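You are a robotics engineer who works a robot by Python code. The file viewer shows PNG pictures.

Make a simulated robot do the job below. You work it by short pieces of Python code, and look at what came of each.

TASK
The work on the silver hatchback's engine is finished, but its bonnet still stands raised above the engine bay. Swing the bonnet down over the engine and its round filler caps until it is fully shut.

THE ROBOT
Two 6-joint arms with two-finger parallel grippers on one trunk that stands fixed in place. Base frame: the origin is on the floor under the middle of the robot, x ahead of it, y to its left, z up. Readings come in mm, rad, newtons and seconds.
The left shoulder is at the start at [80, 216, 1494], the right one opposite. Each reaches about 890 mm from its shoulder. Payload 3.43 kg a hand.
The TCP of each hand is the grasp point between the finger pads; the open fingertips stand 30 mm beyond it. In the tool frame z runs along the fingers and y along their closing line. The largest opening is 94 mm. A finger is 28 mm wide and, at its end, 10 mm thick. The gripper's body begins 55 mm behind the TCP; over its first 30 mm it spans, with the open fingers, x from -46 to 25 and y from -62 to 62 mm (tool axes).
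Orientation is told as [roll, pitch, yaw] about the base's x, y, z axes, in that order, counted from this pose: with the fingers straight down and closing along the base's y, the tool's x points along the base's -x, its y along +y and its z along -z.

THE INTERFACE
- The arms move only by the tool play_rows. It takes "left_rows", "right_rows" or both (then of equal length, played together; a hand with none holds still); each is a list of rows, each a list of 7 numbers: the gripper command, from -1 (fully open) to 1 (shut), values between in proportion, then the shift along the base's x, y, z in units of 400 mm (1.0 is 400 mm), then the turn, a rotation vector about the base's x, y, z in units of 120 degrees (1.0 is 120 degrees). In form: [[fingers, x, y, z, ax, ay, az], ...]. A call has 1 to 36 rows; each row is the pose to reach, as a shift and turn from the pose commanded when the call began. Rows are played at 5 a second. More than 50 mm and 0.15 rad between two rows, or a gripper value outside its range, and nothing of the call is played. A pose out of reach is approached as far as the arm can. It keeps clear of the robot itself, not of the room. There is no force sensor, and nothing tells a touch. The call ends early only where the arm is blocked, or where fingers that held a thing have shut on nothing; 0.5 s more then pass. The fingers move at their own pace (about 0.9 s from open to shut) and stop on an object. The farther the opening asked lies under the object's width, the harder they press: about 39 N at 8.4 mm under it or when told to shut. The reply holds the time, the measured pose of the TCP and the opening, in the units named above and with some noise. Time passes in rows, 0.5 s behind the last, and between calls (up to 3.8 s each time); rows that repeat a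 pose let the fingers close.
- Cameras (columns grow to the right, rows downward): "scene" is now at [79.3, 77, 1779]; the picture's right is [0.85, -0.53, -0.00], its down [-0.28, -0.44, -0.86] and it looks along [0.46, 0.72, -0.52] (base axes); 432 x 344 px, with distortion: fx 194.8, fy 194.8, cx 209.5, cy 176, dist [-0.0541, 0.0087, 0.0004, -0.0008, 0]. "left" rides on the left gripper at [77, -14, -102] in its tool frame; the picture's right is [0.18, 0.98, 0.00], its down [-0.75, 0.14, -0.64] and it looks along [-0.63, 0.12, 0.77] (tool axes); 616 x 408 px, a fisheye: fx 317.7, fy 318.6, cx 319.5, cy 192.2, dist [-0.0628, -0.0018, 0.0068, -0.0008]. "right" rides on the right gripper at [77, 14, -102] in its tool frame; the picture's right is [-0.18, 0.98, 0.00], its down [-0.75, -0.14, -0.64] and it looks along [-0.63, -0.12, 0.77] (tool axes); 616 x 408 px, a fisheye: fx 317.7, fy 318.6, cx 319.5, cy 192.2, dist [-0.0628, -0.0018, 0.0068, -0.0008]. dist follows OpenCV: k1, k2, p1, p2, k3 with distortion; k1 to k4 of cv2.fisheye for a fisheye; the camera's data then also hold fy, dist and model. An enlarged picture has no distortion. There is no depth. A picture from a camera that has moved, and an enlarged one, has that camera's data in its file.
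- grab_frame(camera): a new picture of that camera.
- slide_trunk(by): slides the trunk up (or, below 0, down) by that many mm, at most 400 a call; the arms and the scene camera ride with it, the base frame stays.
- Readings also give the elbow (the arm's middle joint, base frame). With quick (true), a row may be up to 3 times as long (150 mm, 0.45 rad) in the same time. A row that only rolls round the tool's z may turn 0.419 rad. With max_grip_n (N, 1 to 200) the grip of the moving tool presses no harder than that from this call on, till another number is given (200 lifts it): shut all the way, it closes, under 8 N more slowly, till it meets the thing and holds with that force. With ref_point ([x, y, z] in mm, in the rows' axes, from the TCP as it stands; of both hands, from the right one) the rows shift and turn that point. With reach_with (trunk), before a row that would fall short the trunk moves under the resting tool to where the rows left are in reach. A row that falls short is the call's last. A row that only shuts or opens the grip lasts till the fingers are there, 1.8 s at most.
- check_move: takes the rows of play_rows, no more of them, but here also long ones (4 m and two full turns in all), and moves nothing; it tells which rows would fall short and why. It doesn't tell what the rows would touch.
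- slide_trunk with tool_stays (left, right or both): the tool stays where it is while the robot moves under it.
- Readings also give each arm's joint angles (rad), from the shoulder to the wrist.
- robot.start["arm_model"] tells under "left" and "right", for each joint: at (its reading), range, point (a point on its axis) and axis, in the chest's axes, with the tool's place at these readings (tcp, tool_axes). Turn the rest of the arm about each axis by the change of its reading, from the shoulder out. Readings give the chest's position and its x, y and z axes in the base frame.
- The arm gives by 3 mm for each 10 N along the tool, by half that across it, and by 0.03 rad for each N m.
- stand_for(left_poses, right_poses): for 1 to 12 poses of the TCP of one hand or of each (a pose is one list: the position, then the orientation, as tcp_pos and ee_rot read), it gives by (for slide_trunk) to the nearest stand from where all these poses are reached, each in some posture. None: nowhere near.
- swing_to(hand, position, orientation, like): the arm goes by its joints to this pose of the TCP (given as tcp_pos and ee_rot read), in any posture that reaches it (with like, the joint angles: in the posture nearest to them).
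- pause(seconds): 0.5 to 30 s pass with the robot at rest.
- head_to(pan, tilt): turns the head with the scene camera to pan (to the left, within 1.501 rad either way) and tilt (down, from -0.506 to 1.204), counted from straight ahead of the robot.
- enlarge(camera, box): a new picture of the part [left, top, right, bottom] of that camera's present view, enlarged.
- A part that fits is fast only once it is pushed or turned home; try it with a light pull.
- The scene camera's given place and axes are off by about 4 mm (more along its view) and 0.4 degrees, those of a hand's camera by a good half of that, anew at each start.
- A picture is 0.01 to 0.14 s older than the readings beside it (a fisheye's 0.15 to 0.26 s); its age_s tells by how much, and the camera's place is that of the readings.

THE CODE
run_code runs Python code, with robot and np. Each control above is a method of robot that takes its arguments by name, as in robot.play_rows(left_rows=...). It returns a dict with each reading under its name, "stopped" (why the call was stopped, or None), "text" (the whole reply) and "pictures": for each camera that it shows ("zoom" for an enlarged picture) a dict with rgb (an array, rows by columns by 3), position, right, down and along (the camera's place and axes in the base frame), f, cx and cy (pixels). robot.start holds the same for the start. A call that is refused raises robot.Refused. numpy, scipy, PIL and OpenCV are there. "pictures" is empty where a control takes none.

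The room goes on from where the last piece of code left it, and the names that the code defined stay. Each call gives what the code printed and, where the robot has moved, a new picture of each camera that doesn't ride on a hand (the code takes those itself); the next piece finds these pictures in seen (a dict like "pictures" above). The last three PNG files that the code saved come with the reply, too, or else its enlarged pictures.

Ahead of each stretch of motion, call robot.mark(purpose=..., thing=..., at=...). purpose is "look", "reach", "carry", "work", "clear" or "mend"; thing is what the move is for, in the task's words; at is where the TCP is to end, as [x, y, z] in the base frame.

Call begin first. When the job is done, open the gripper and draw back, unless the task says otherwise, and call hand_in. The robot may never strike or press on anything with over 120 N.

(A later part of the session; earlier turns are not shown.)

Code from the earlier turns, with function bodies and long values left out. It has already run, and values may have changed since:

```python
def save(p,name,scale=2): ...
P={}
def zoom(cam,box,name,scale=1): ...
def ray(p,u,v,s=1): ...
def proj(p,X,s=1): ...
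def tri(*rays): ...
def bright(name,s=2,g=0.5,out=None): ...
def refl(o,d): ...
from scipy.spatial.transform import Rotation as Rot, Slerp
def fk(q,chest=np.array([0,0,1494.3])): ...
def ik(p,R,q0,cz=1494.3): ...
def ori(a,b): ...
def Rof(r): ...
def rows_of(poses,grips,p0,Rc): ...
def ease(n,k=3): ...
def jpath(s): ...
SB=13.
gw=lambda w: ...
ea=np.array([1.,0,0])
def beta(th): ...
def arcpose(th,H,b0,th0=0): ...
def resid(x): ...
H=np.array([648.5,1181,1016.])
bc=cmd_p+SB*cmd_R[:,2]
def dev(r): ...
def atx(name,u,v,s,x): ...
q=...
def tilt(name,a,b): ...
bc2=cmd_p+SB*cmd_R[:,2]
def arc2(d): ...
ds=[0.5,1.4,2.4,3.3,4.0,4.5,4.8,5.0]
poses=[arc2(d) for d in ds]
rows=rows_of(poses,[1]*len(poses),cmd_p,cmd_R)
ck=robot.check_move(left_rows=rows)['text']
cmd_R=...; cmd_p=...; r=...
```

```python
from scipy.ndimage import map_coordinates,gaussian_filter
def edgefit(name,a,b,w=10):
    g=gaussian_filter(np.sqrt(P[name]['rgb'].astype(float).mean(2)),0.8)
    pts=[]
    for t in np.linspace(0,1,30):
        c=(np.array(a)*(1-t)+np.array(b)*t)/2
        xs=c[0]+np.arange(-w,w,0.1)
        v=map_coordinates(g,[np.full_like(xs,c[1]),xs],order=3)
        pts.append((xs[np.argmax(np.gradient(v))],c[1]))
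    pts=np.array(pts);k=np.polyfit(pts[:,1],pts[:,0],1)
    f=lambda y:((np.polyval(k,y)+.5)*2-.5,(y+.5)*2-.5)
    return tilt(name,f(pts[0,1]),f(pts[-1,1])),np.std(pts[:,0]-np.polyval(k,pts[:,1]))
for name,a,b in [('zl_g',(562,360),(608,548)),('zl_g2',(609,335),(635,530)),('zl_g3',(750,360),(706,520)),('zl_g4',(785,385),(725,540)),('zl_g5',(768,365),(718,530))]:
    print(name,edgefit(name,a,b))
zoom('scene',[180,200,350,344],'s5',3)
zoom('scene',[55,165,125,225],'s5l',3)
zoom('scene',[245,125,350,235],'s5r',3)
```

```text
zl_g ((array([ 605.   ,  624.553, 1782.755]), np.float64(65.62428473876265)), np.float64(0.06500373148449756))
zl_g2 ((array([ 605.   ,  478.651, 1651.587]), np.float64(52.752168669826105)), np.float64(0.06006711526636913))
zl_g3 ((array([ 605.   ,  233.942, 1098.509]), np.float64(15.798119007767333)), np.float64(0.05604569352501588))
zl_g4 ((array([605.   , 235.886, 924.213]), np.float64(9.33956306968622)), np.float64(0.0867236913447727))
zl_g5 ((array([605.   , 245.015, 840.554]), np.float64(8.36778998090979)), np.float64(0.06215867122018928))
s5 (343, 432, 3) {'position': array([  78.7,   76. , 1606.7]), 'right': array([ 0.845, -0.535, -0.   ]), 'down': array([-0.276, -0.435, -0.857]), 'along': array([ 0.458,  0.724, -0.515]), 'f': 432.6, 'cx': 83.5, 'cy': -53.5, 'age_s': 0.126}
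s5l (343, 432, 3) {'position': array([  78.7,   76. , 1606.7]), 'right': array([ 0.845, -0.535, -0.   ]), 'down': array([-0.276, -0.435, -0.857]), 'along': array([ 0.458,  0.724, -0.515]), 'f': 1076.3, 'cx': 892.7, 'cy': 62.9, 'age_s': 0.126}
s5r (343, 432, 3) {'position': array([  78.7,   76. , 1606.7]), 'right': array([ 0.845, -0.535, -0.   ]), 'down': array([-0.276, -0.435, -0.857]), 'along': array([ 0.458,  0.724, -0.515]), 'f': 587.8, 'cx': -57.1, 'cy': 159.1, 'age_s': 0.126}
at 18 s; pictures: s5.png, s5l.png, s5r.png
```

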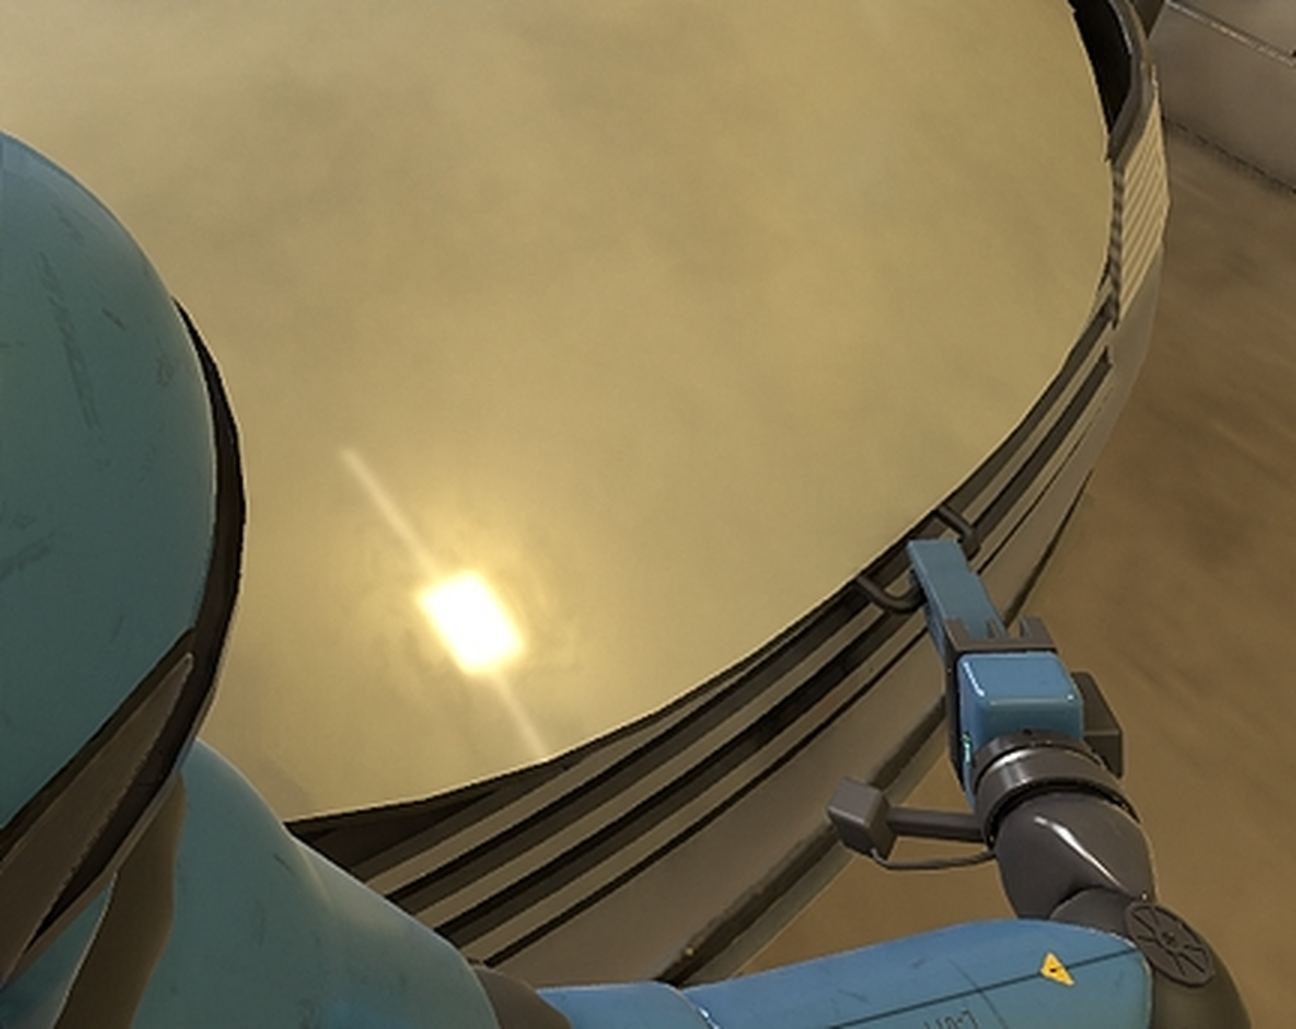

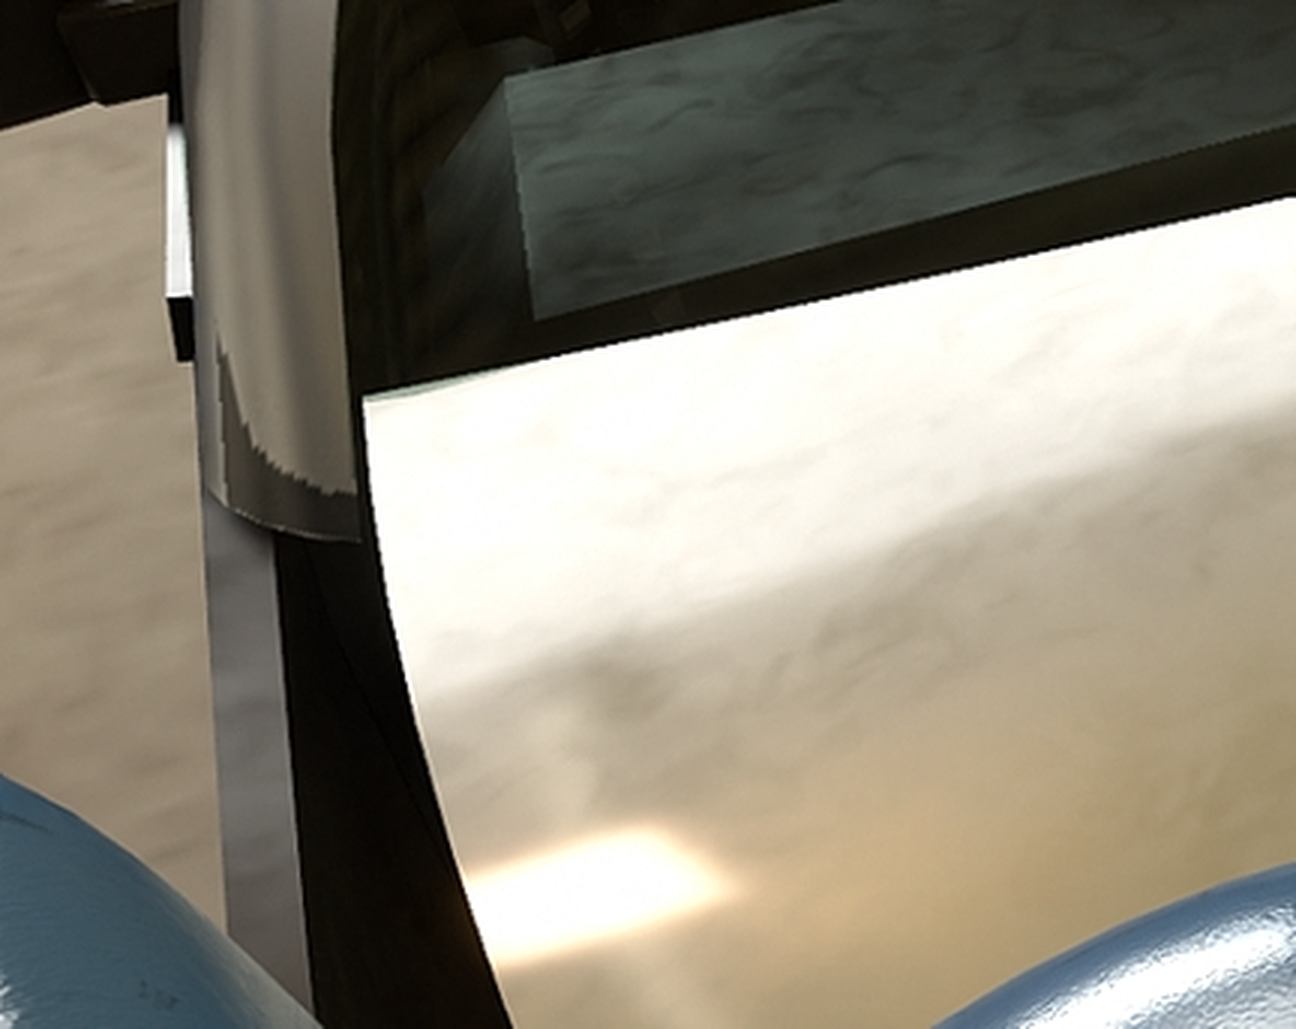

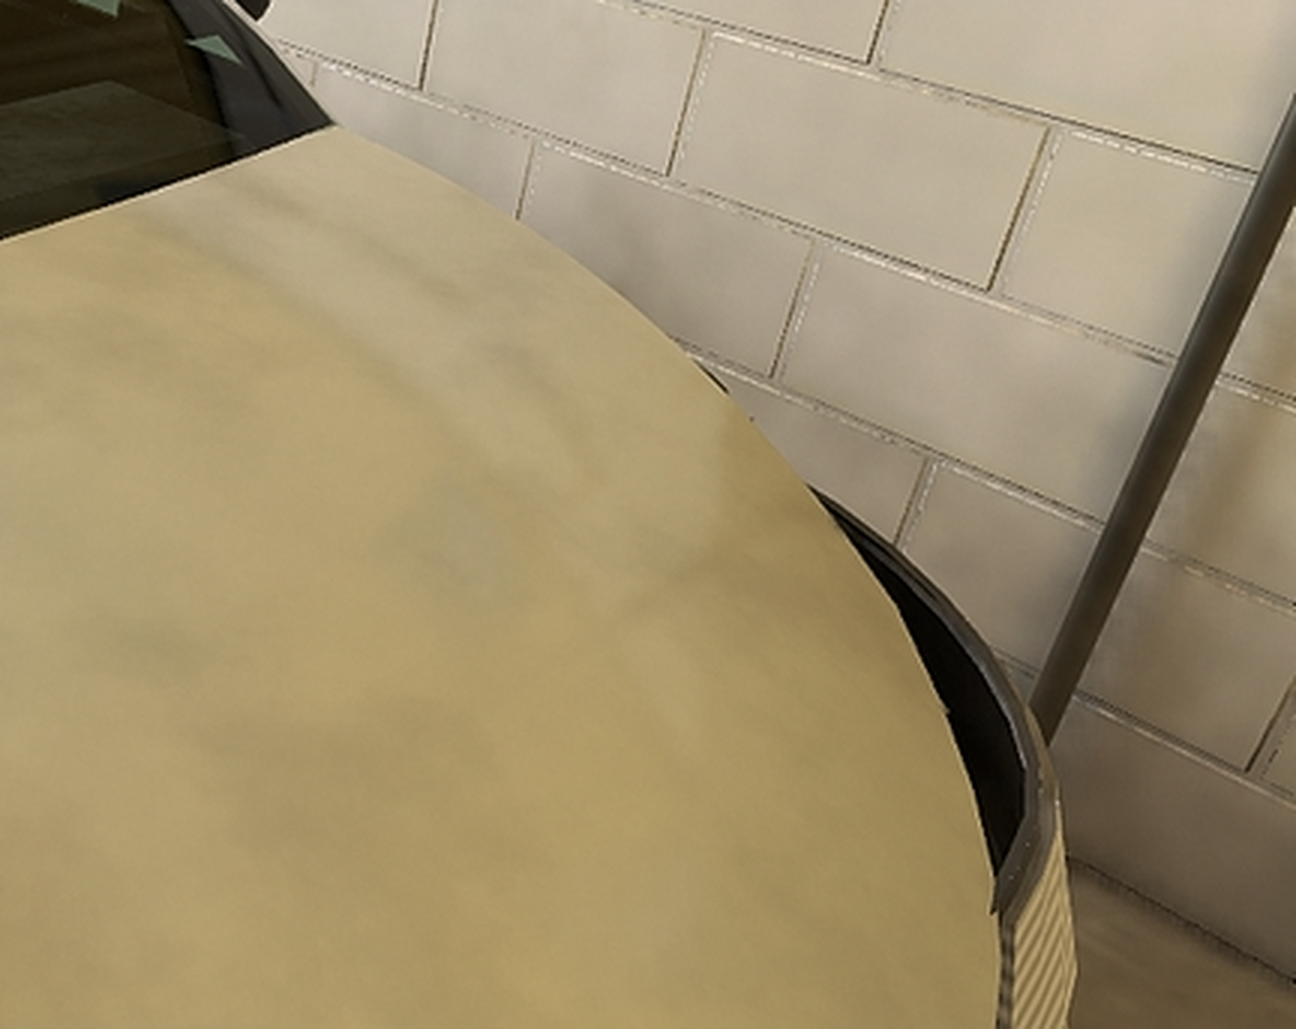

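```python
bc3=cmd_p+SB*cmd_R[:,2]+np.array([0,-2.,0]);R3=cmd_R.copy()
def arc3(d):
    b=H+Rot.from_rotvec(ea*np.radians(d)).apply(bc3-H)
    return b-SB*R3[:,2],R3
def creep(ds,name):
    global cmd_p,cmd_R,r
    poses=[arc3(d) for d in ds]
    rows=rows_of(poses,[1]*len(poses),cmd_p,cmd_R)
    robot.mark(purpose='work',thing="the bonnet",at=list(map(float,poses[-1][0])))
    r=robot.play_rows(left_rows=rows);print(r['text'])
    cmd_p,cmd_R=poses[-1];dev(r)
    zoom('left',[240,20,420,200],'zl_g'+name,2)
    zoom('right',[480,60,616,300],'zr'+name,2)
    P['l'+name]=robot.grab_frame(camera='left')['pictures']['left']
    bright('zl_g'+name,2,0.7);bright('l'+name,2,0.7);bright('zr'+name,2,0.7)
creep([0.3,0.6,0.83],'6')
```

```text
time_s: 19.3
left_tcp_pos: [639.2, 211.2, 845.1]
left_ee_rot: [1.309, -0.198, -0.637]
left_width: 9.6
left_joint angles: [-0.346, 0.349, 0.0, 1.026, -1.367, -1.192, 0.316]
left_elbow: [230.1, 160.4, 993.6]
right_tcp_pos: [680.0, -217.9, 991.8]
right_ee_rot: [0.002, -0.002, 0.0]
right_width: 94.0
right_joint angles: [0.0, 0.841, 0.0, 1.122, 0.0, -1.965, 0.0]
right_elbow: [372.9, -216.6, 1106.2]
left joints allow a turn about the tool's z of: [3.316, -2.618]
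trunk travel left (down, up): [-653.0, 187.0]
chest position: [-3.0, -0.9, 1321.7]
chest axes: [[1.0, 0.0003, 0.0029], [-0.0003, 1.0, 0.0011], [-0.0029, -0.0011, 1.0]]
head pan, tilt: [1.007, 0.541]
cmd [640.496 213.098 835.996] dev [-1.296 -1.898  9.104] radial 0.2 tang(up) 9.3 rot [ 0.008  0.001 -0.   ]
zl_g6 (616, 616, 3) {'position': array([515. , 174.1, 841.2]), 'right': array([-0.145,  0.423,  0.894]), 'down': array([ 0.197, -0.873,  0.445]), 'along': array([0.97 , 0.241, 0.043]), 'f': 916.7, 'cx': 268.9, 'cy': 592.5, 'age_s': 0.194}
zr6 (616, 616, 3) {'position': array([ 604. , -203.2, 1094.3]), 'right': array([0.185, 0.983, 0.001]), 'down': array([ 0.752, -0.142,  0.644]), 'along': array([ 0.633, -0.118, -0.765]), 'f': 440.1, 'cx': -207.3, 'cy': 347.4, 'age_s': 0.24}
at 19 s; pictures: scene, zl_g6_b.png, l6_b.png, zr6_b.png
```

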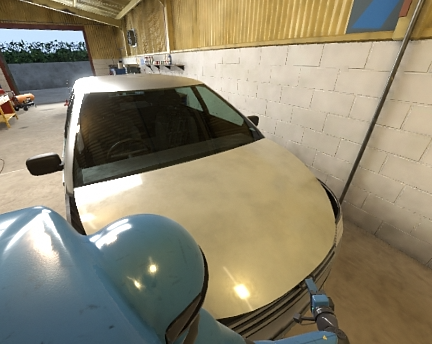

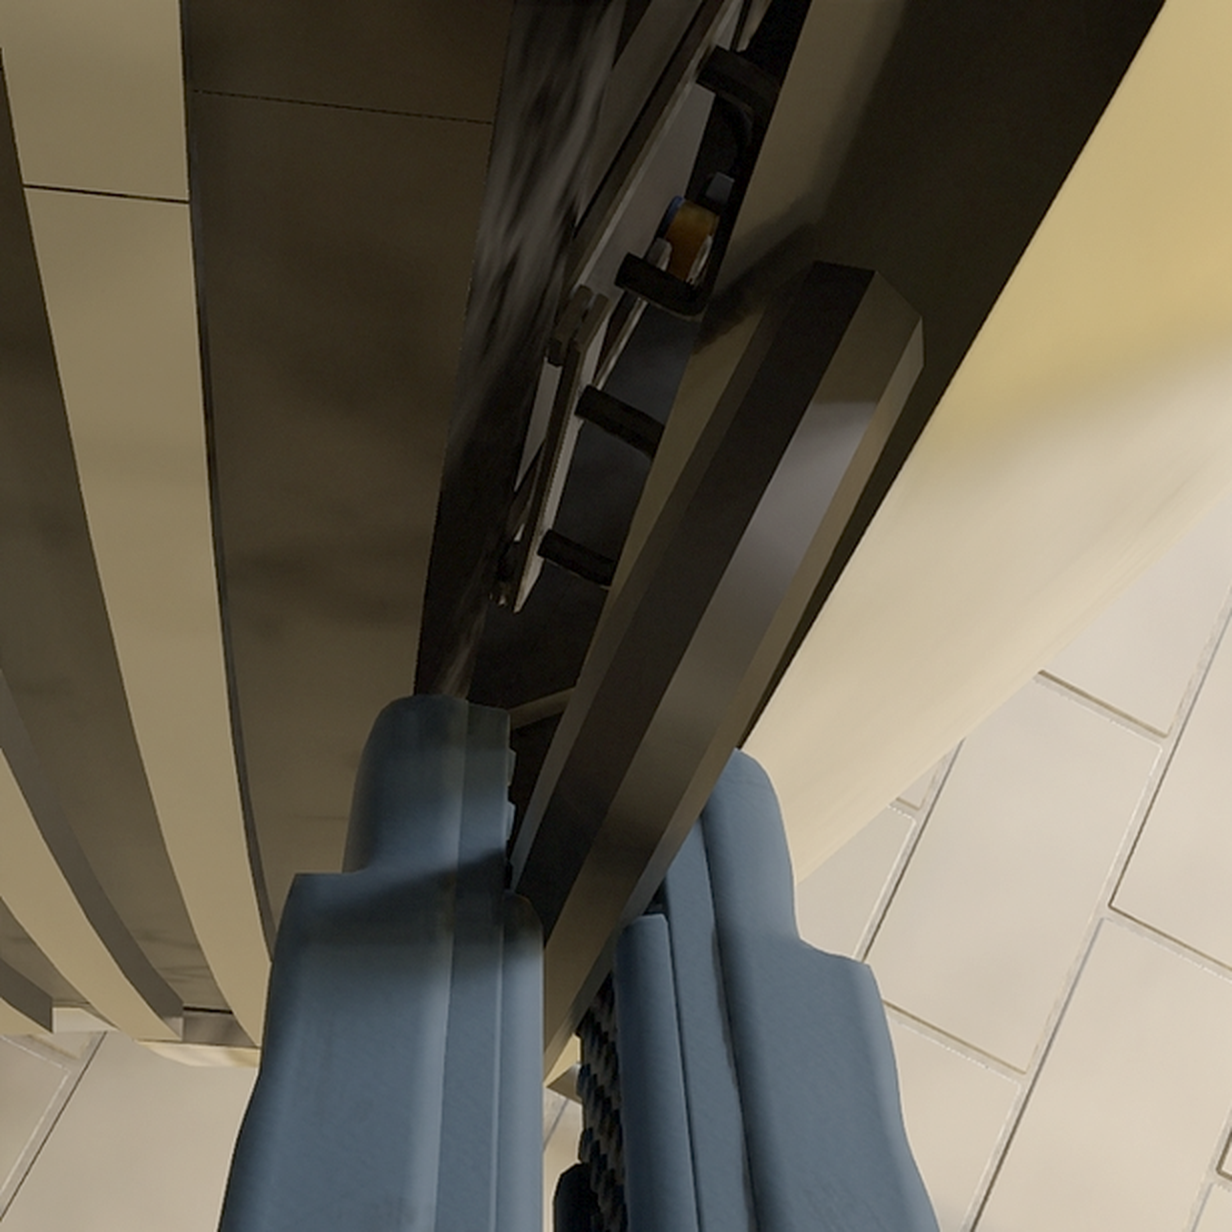

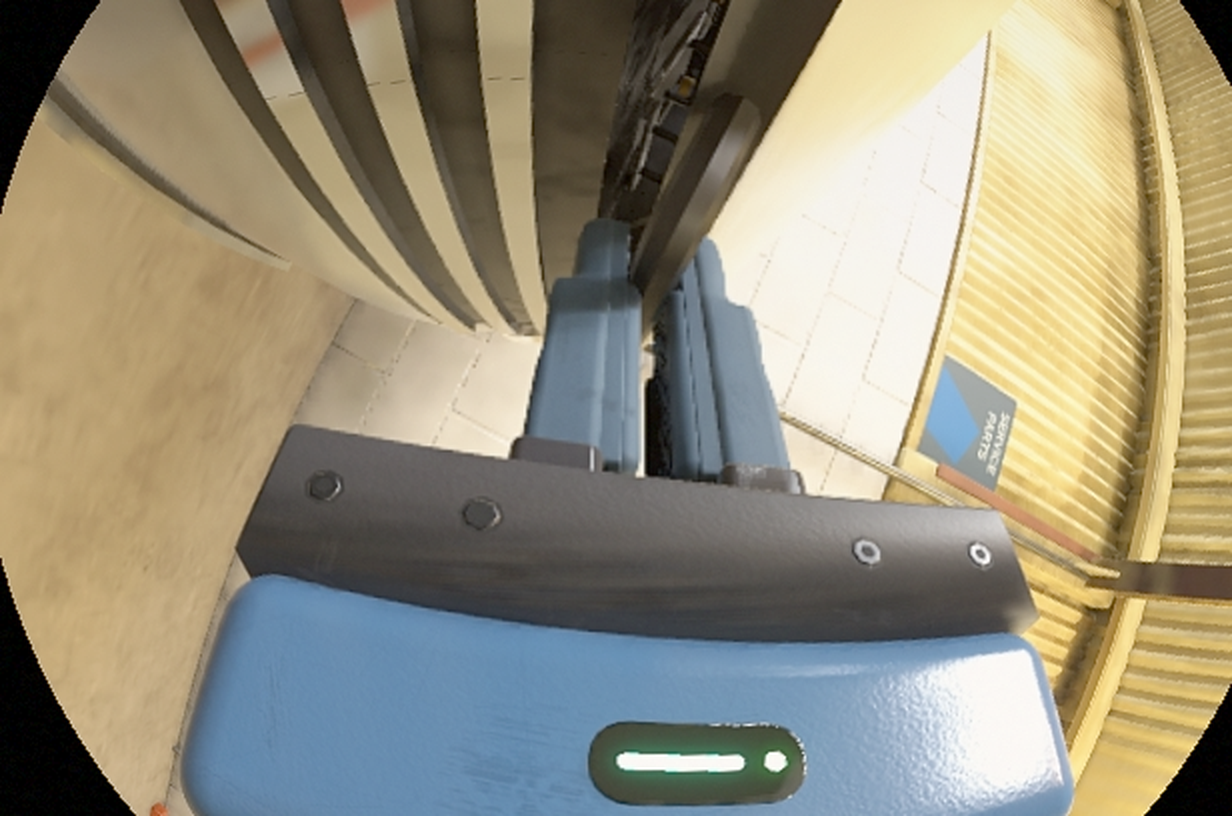

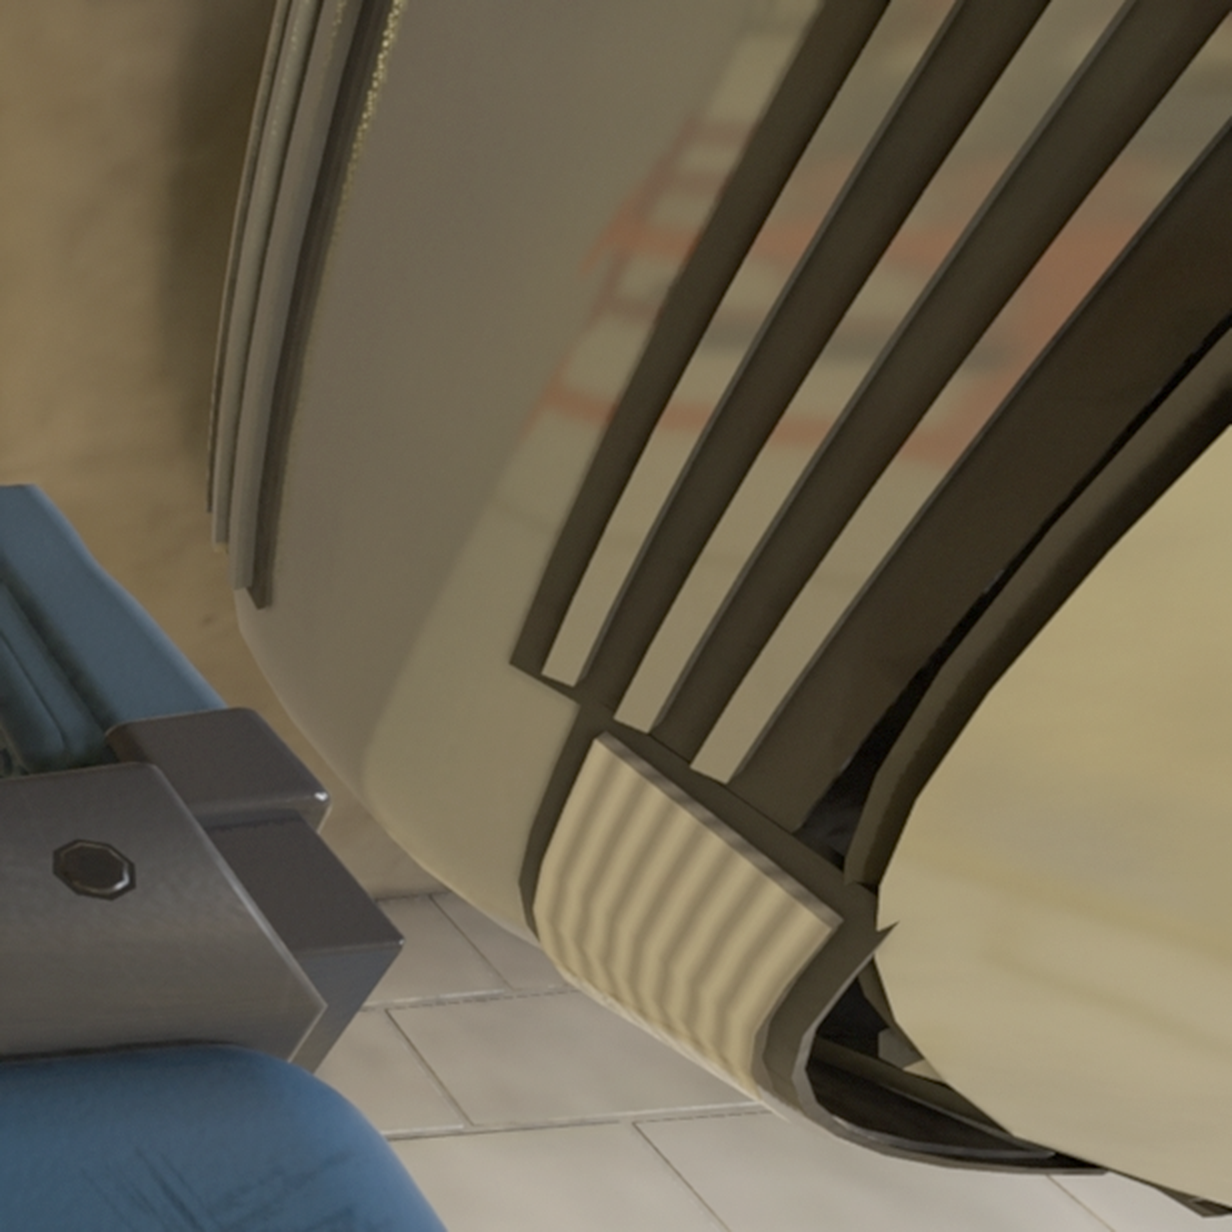

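```python
print('free, open',edgefit('zl_h',(684,290),(730,485)))
print('now',edgefit('zl_g6',(808,390),(733,545)))
# foot corner of the handle in each picture
F={}
for name,a in [('zl_h',(669,231)),('zl_g',(532,263)),('zl_g2',(596,252)),('zl_g3',(778,234)),('zl_g4',(833,257)),('zl_g5',(808,233)),('zl_g6',(875,271))]:
    p=atx(name,*a,2,609.3);F[name]=p
    print(name,p,'elev',np.degrees(np.arctan2(p[2]-H[2],H[1]-p[1])).round(2),'R',np.hypot(*(p-H)[1:]).round(1))
print('rear corner',tri(ray('s5r',333,125,3),refl(*ray('s5l',364,397,3))))
```

```text
free, open ((array([ 605.   ,  623.16 , 1784.115]), np.float64(63.92242686020064)), np.float64(0.12090745747887538))
now ((array([605.   , 245.431, 839.644]), np.float64(-0.07482463191516127)), np.float64(0.07338151920795348))
zl_h [ 609.3    628.37  1777.386] elev 54.03 R 940.8
zl_g [ 609.3    629.803 1774.761] elev 54.0 R 937.8
zl_g2 [ 609.3    485.011 1645.604] elev 42.13 R 938.5
zl_g3 [ 609.3    246.023 1095.578] elev 4.86 R 938.4
zl_g4 [609.3   248.92  922.214] elev -5.75 R 936.8
zl_g5 [609.3   257.983 838.906] elev -10.86 R 939.9
zl_g6 [609.3   258.283 839.541] elev -10.83 R 939.4
rear corner (array([1384.372, 1214.883, 1011.083]), [1.9, 1.9])
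at 19 s; pictures: none, as the robot has not moved
```

```python
pn=np.array([640.0,211.0,844.5])
end=pn-130*cmd_R[:,2]+np.array([0,0,30.])
ss=ease(6,2)
poses=[(pn,cmd_R),(pn,cmd_R)]+[(pn-130*s*cmd_R[:,2]+np.array([0,0,30.])*s*s,cmd_R) for s in ss]
gr=[1,gw(30)]+[gw(w) for w in [30,34,55,80,94,94]]
rows=rows_of(poses,gr,cmd_p,cmd_R)
ck=robot.check_move(left_rows=rows)['text'];print(ck)
if ck.startswith('every row'):
    robot.mark(purpose='clear',thing="the bonnet",at=list(map(float,end)))
    r=robot.play_rows(left_rows=rows);print(r['text'])
    cmd_p,cmd_R=poses[-1]
    zoom('right',[480,60,616,300],'zr7',2)
    zoom('left',[240,0,400,140],'zl7',2)
    P['sc7']=robot.grab_frame(camera='scene')['pictures']['scene']
    bright('zl7',2,0.7);bright('zr7',2,0.7);bright('sc7',3,0.9)
```

```text
every row is in reach
time_s: 21.5
left_tcp_pos: [559.9, 115.6, 908.4]
left_ee_rot: [1.306, -0.197, -0.64]
left_width: 93.8
left_joint angles: [-0.621, 0.218, 0.0, 1.421, -1.307, -1.518, 0.12]
left_elbow: [171.6, 146.1, 971.3]
right_tcp_pos: [682.1, -216.5, 991.1]
right_ee_rot: [-0.001, 0.0, 0.0]
right_width: 94.0
right_joint angles: [0.0, 0.843, 0.0, 1.122, 0.0, -1.965, 0.0]
right_elbow: [372.9, -216.6, 1106.2]
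left joints allow a turn about the tool's z of: [3.142, -2.793]
trunk travel left (down, up): [-653.0, 187.0]
chest position: [0.3, -0.9, 1321.9]
chest axes: [[1.0, 0.0, -0.0001], [0.0, 1.0, 0.0002], [0.0001, -0.0002, 1.0]]
head pan, tilt: [1.007, 0.541]
zr7 (616, 616, 3) {'position': array([ 606.5, -200.9, 1093. ]), 'right': array([0.185, 0.983, 0.003]), 'down': array([ 0.753, -0.144,  0.642]), 'along': array([ 0.631, -0.117, -0.767]), 'f': 440.1, 'cx': -207.3, 'cy': 347.4, 'age_s': 0.252}
zl7 (616, 616, 3) {'position': array([436.1,  78.1, 904.6]), 'right': array([-0.141,  0.425,  0.894]), 'down': array([ 0.196, -0.873,  0.446]), 'along': array([0.971, 0.238, 0.04 ]), 'f': 1004.2, 'cx': 305.8, 'cy': 760.3, 'age_s': 0.206}
at 21 s; pictures: scene, zl7_b.png, zr7_b.png, sc7_b.png
```

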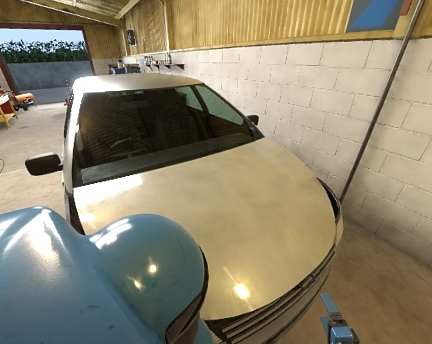

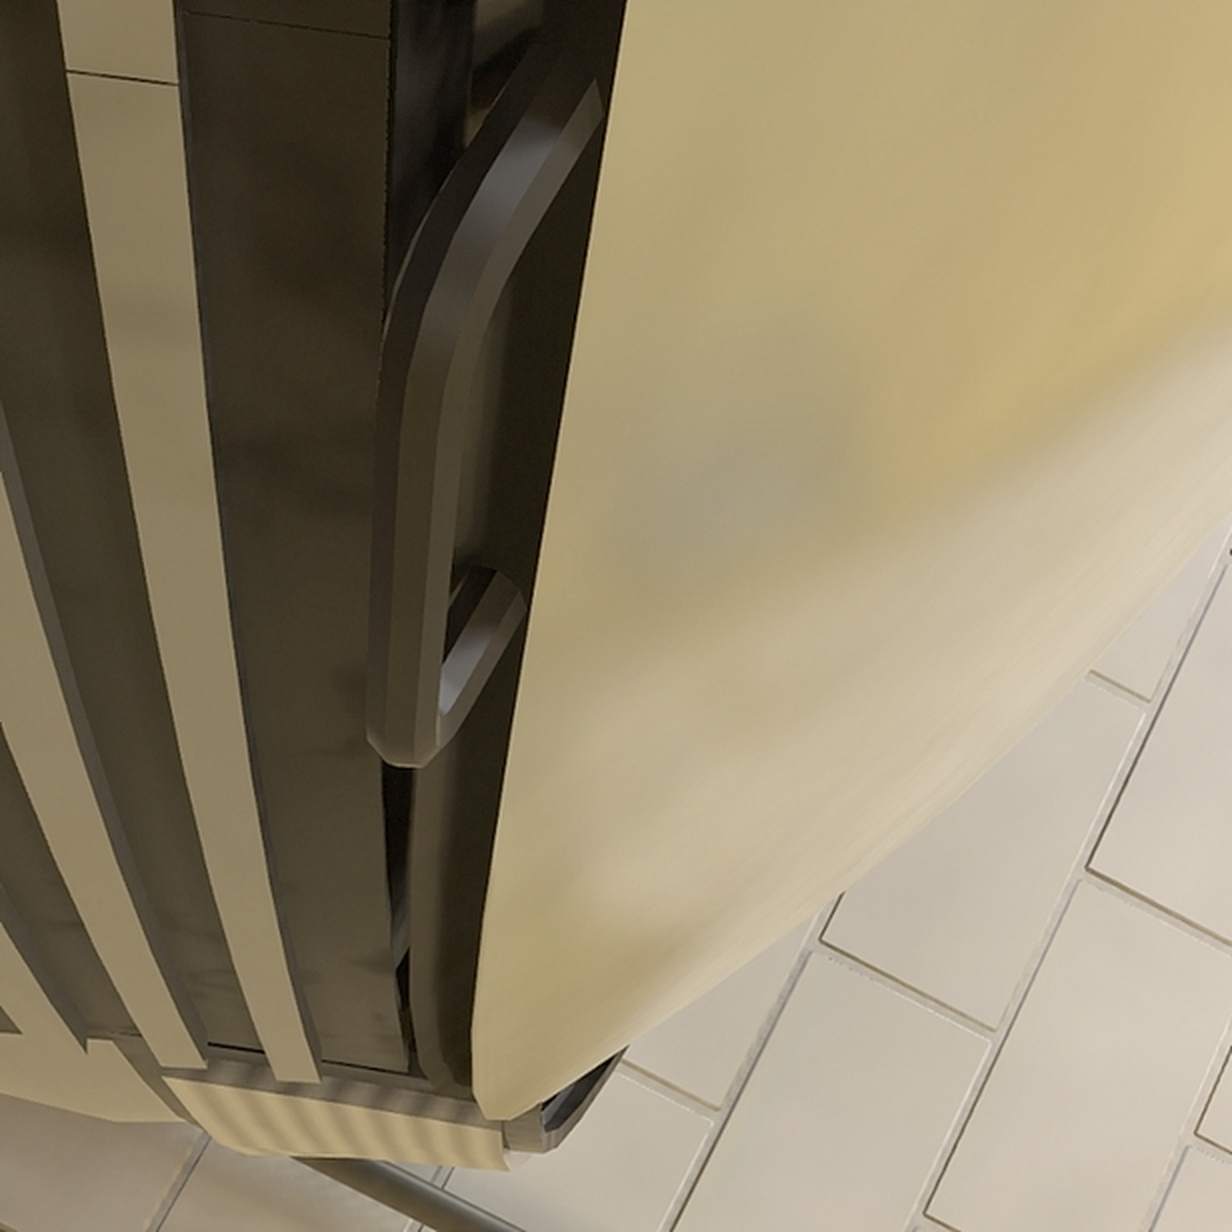

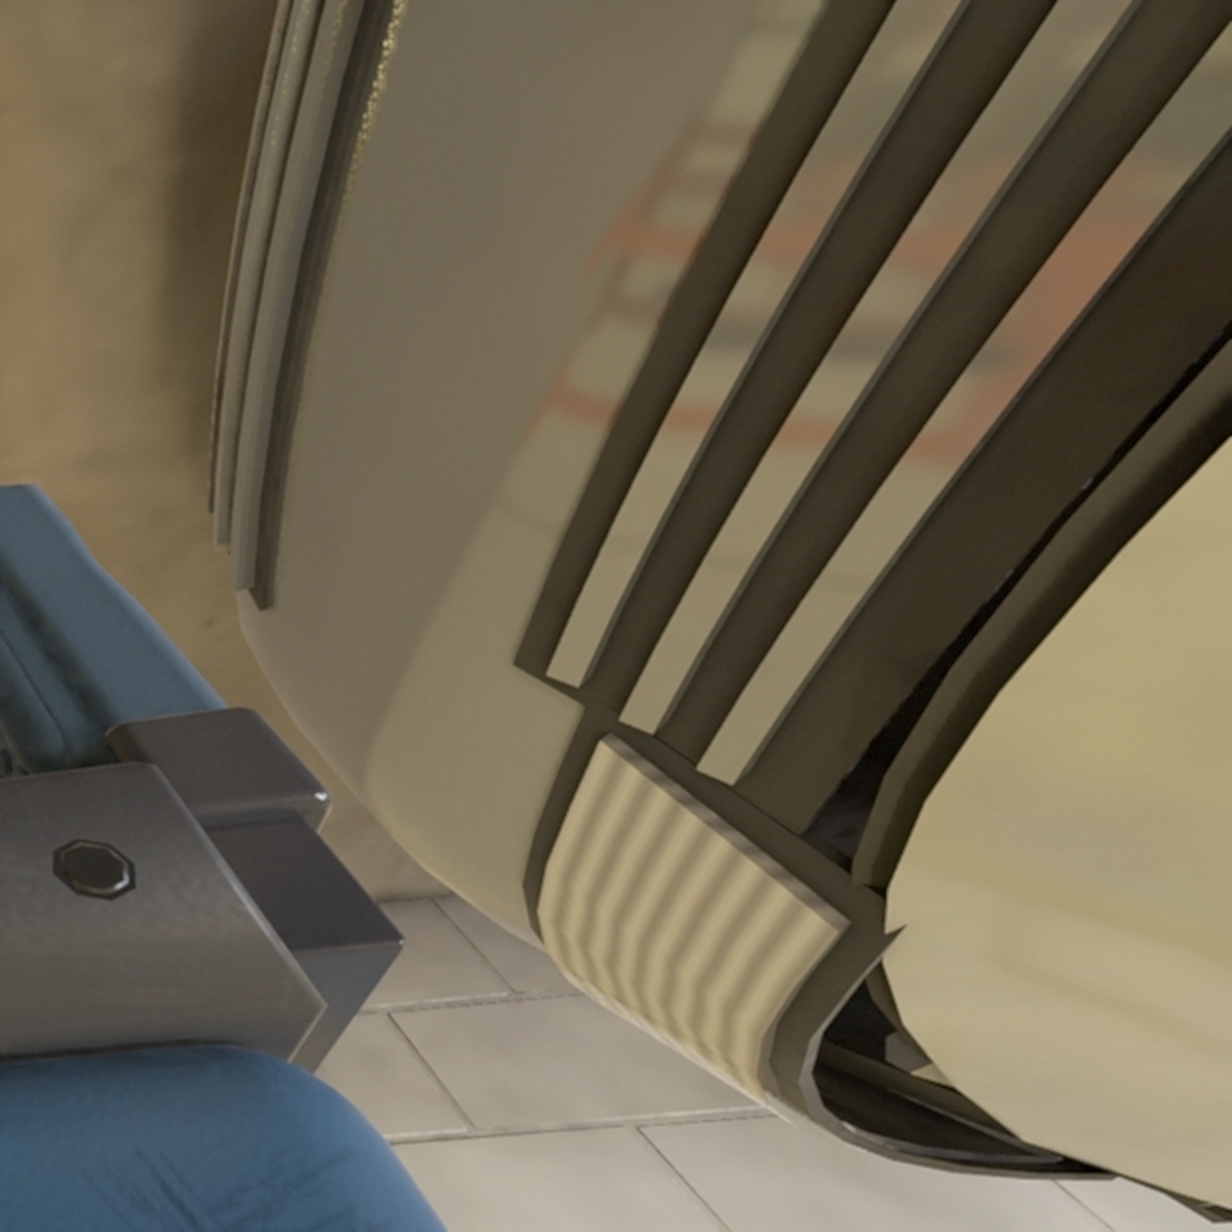

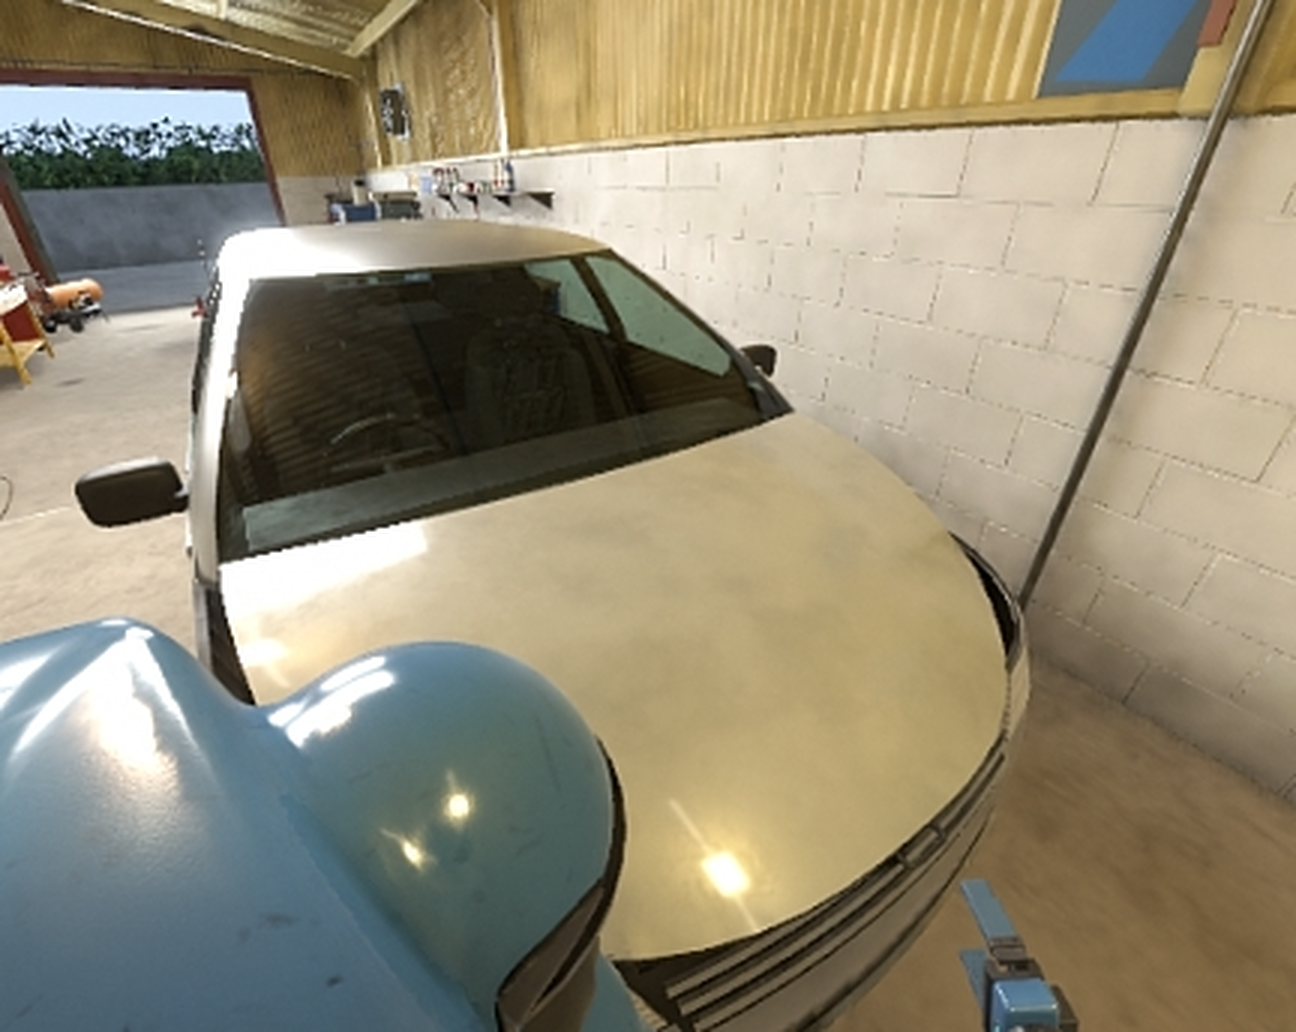

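Request:
hand_in()

```text
Handed in.
```

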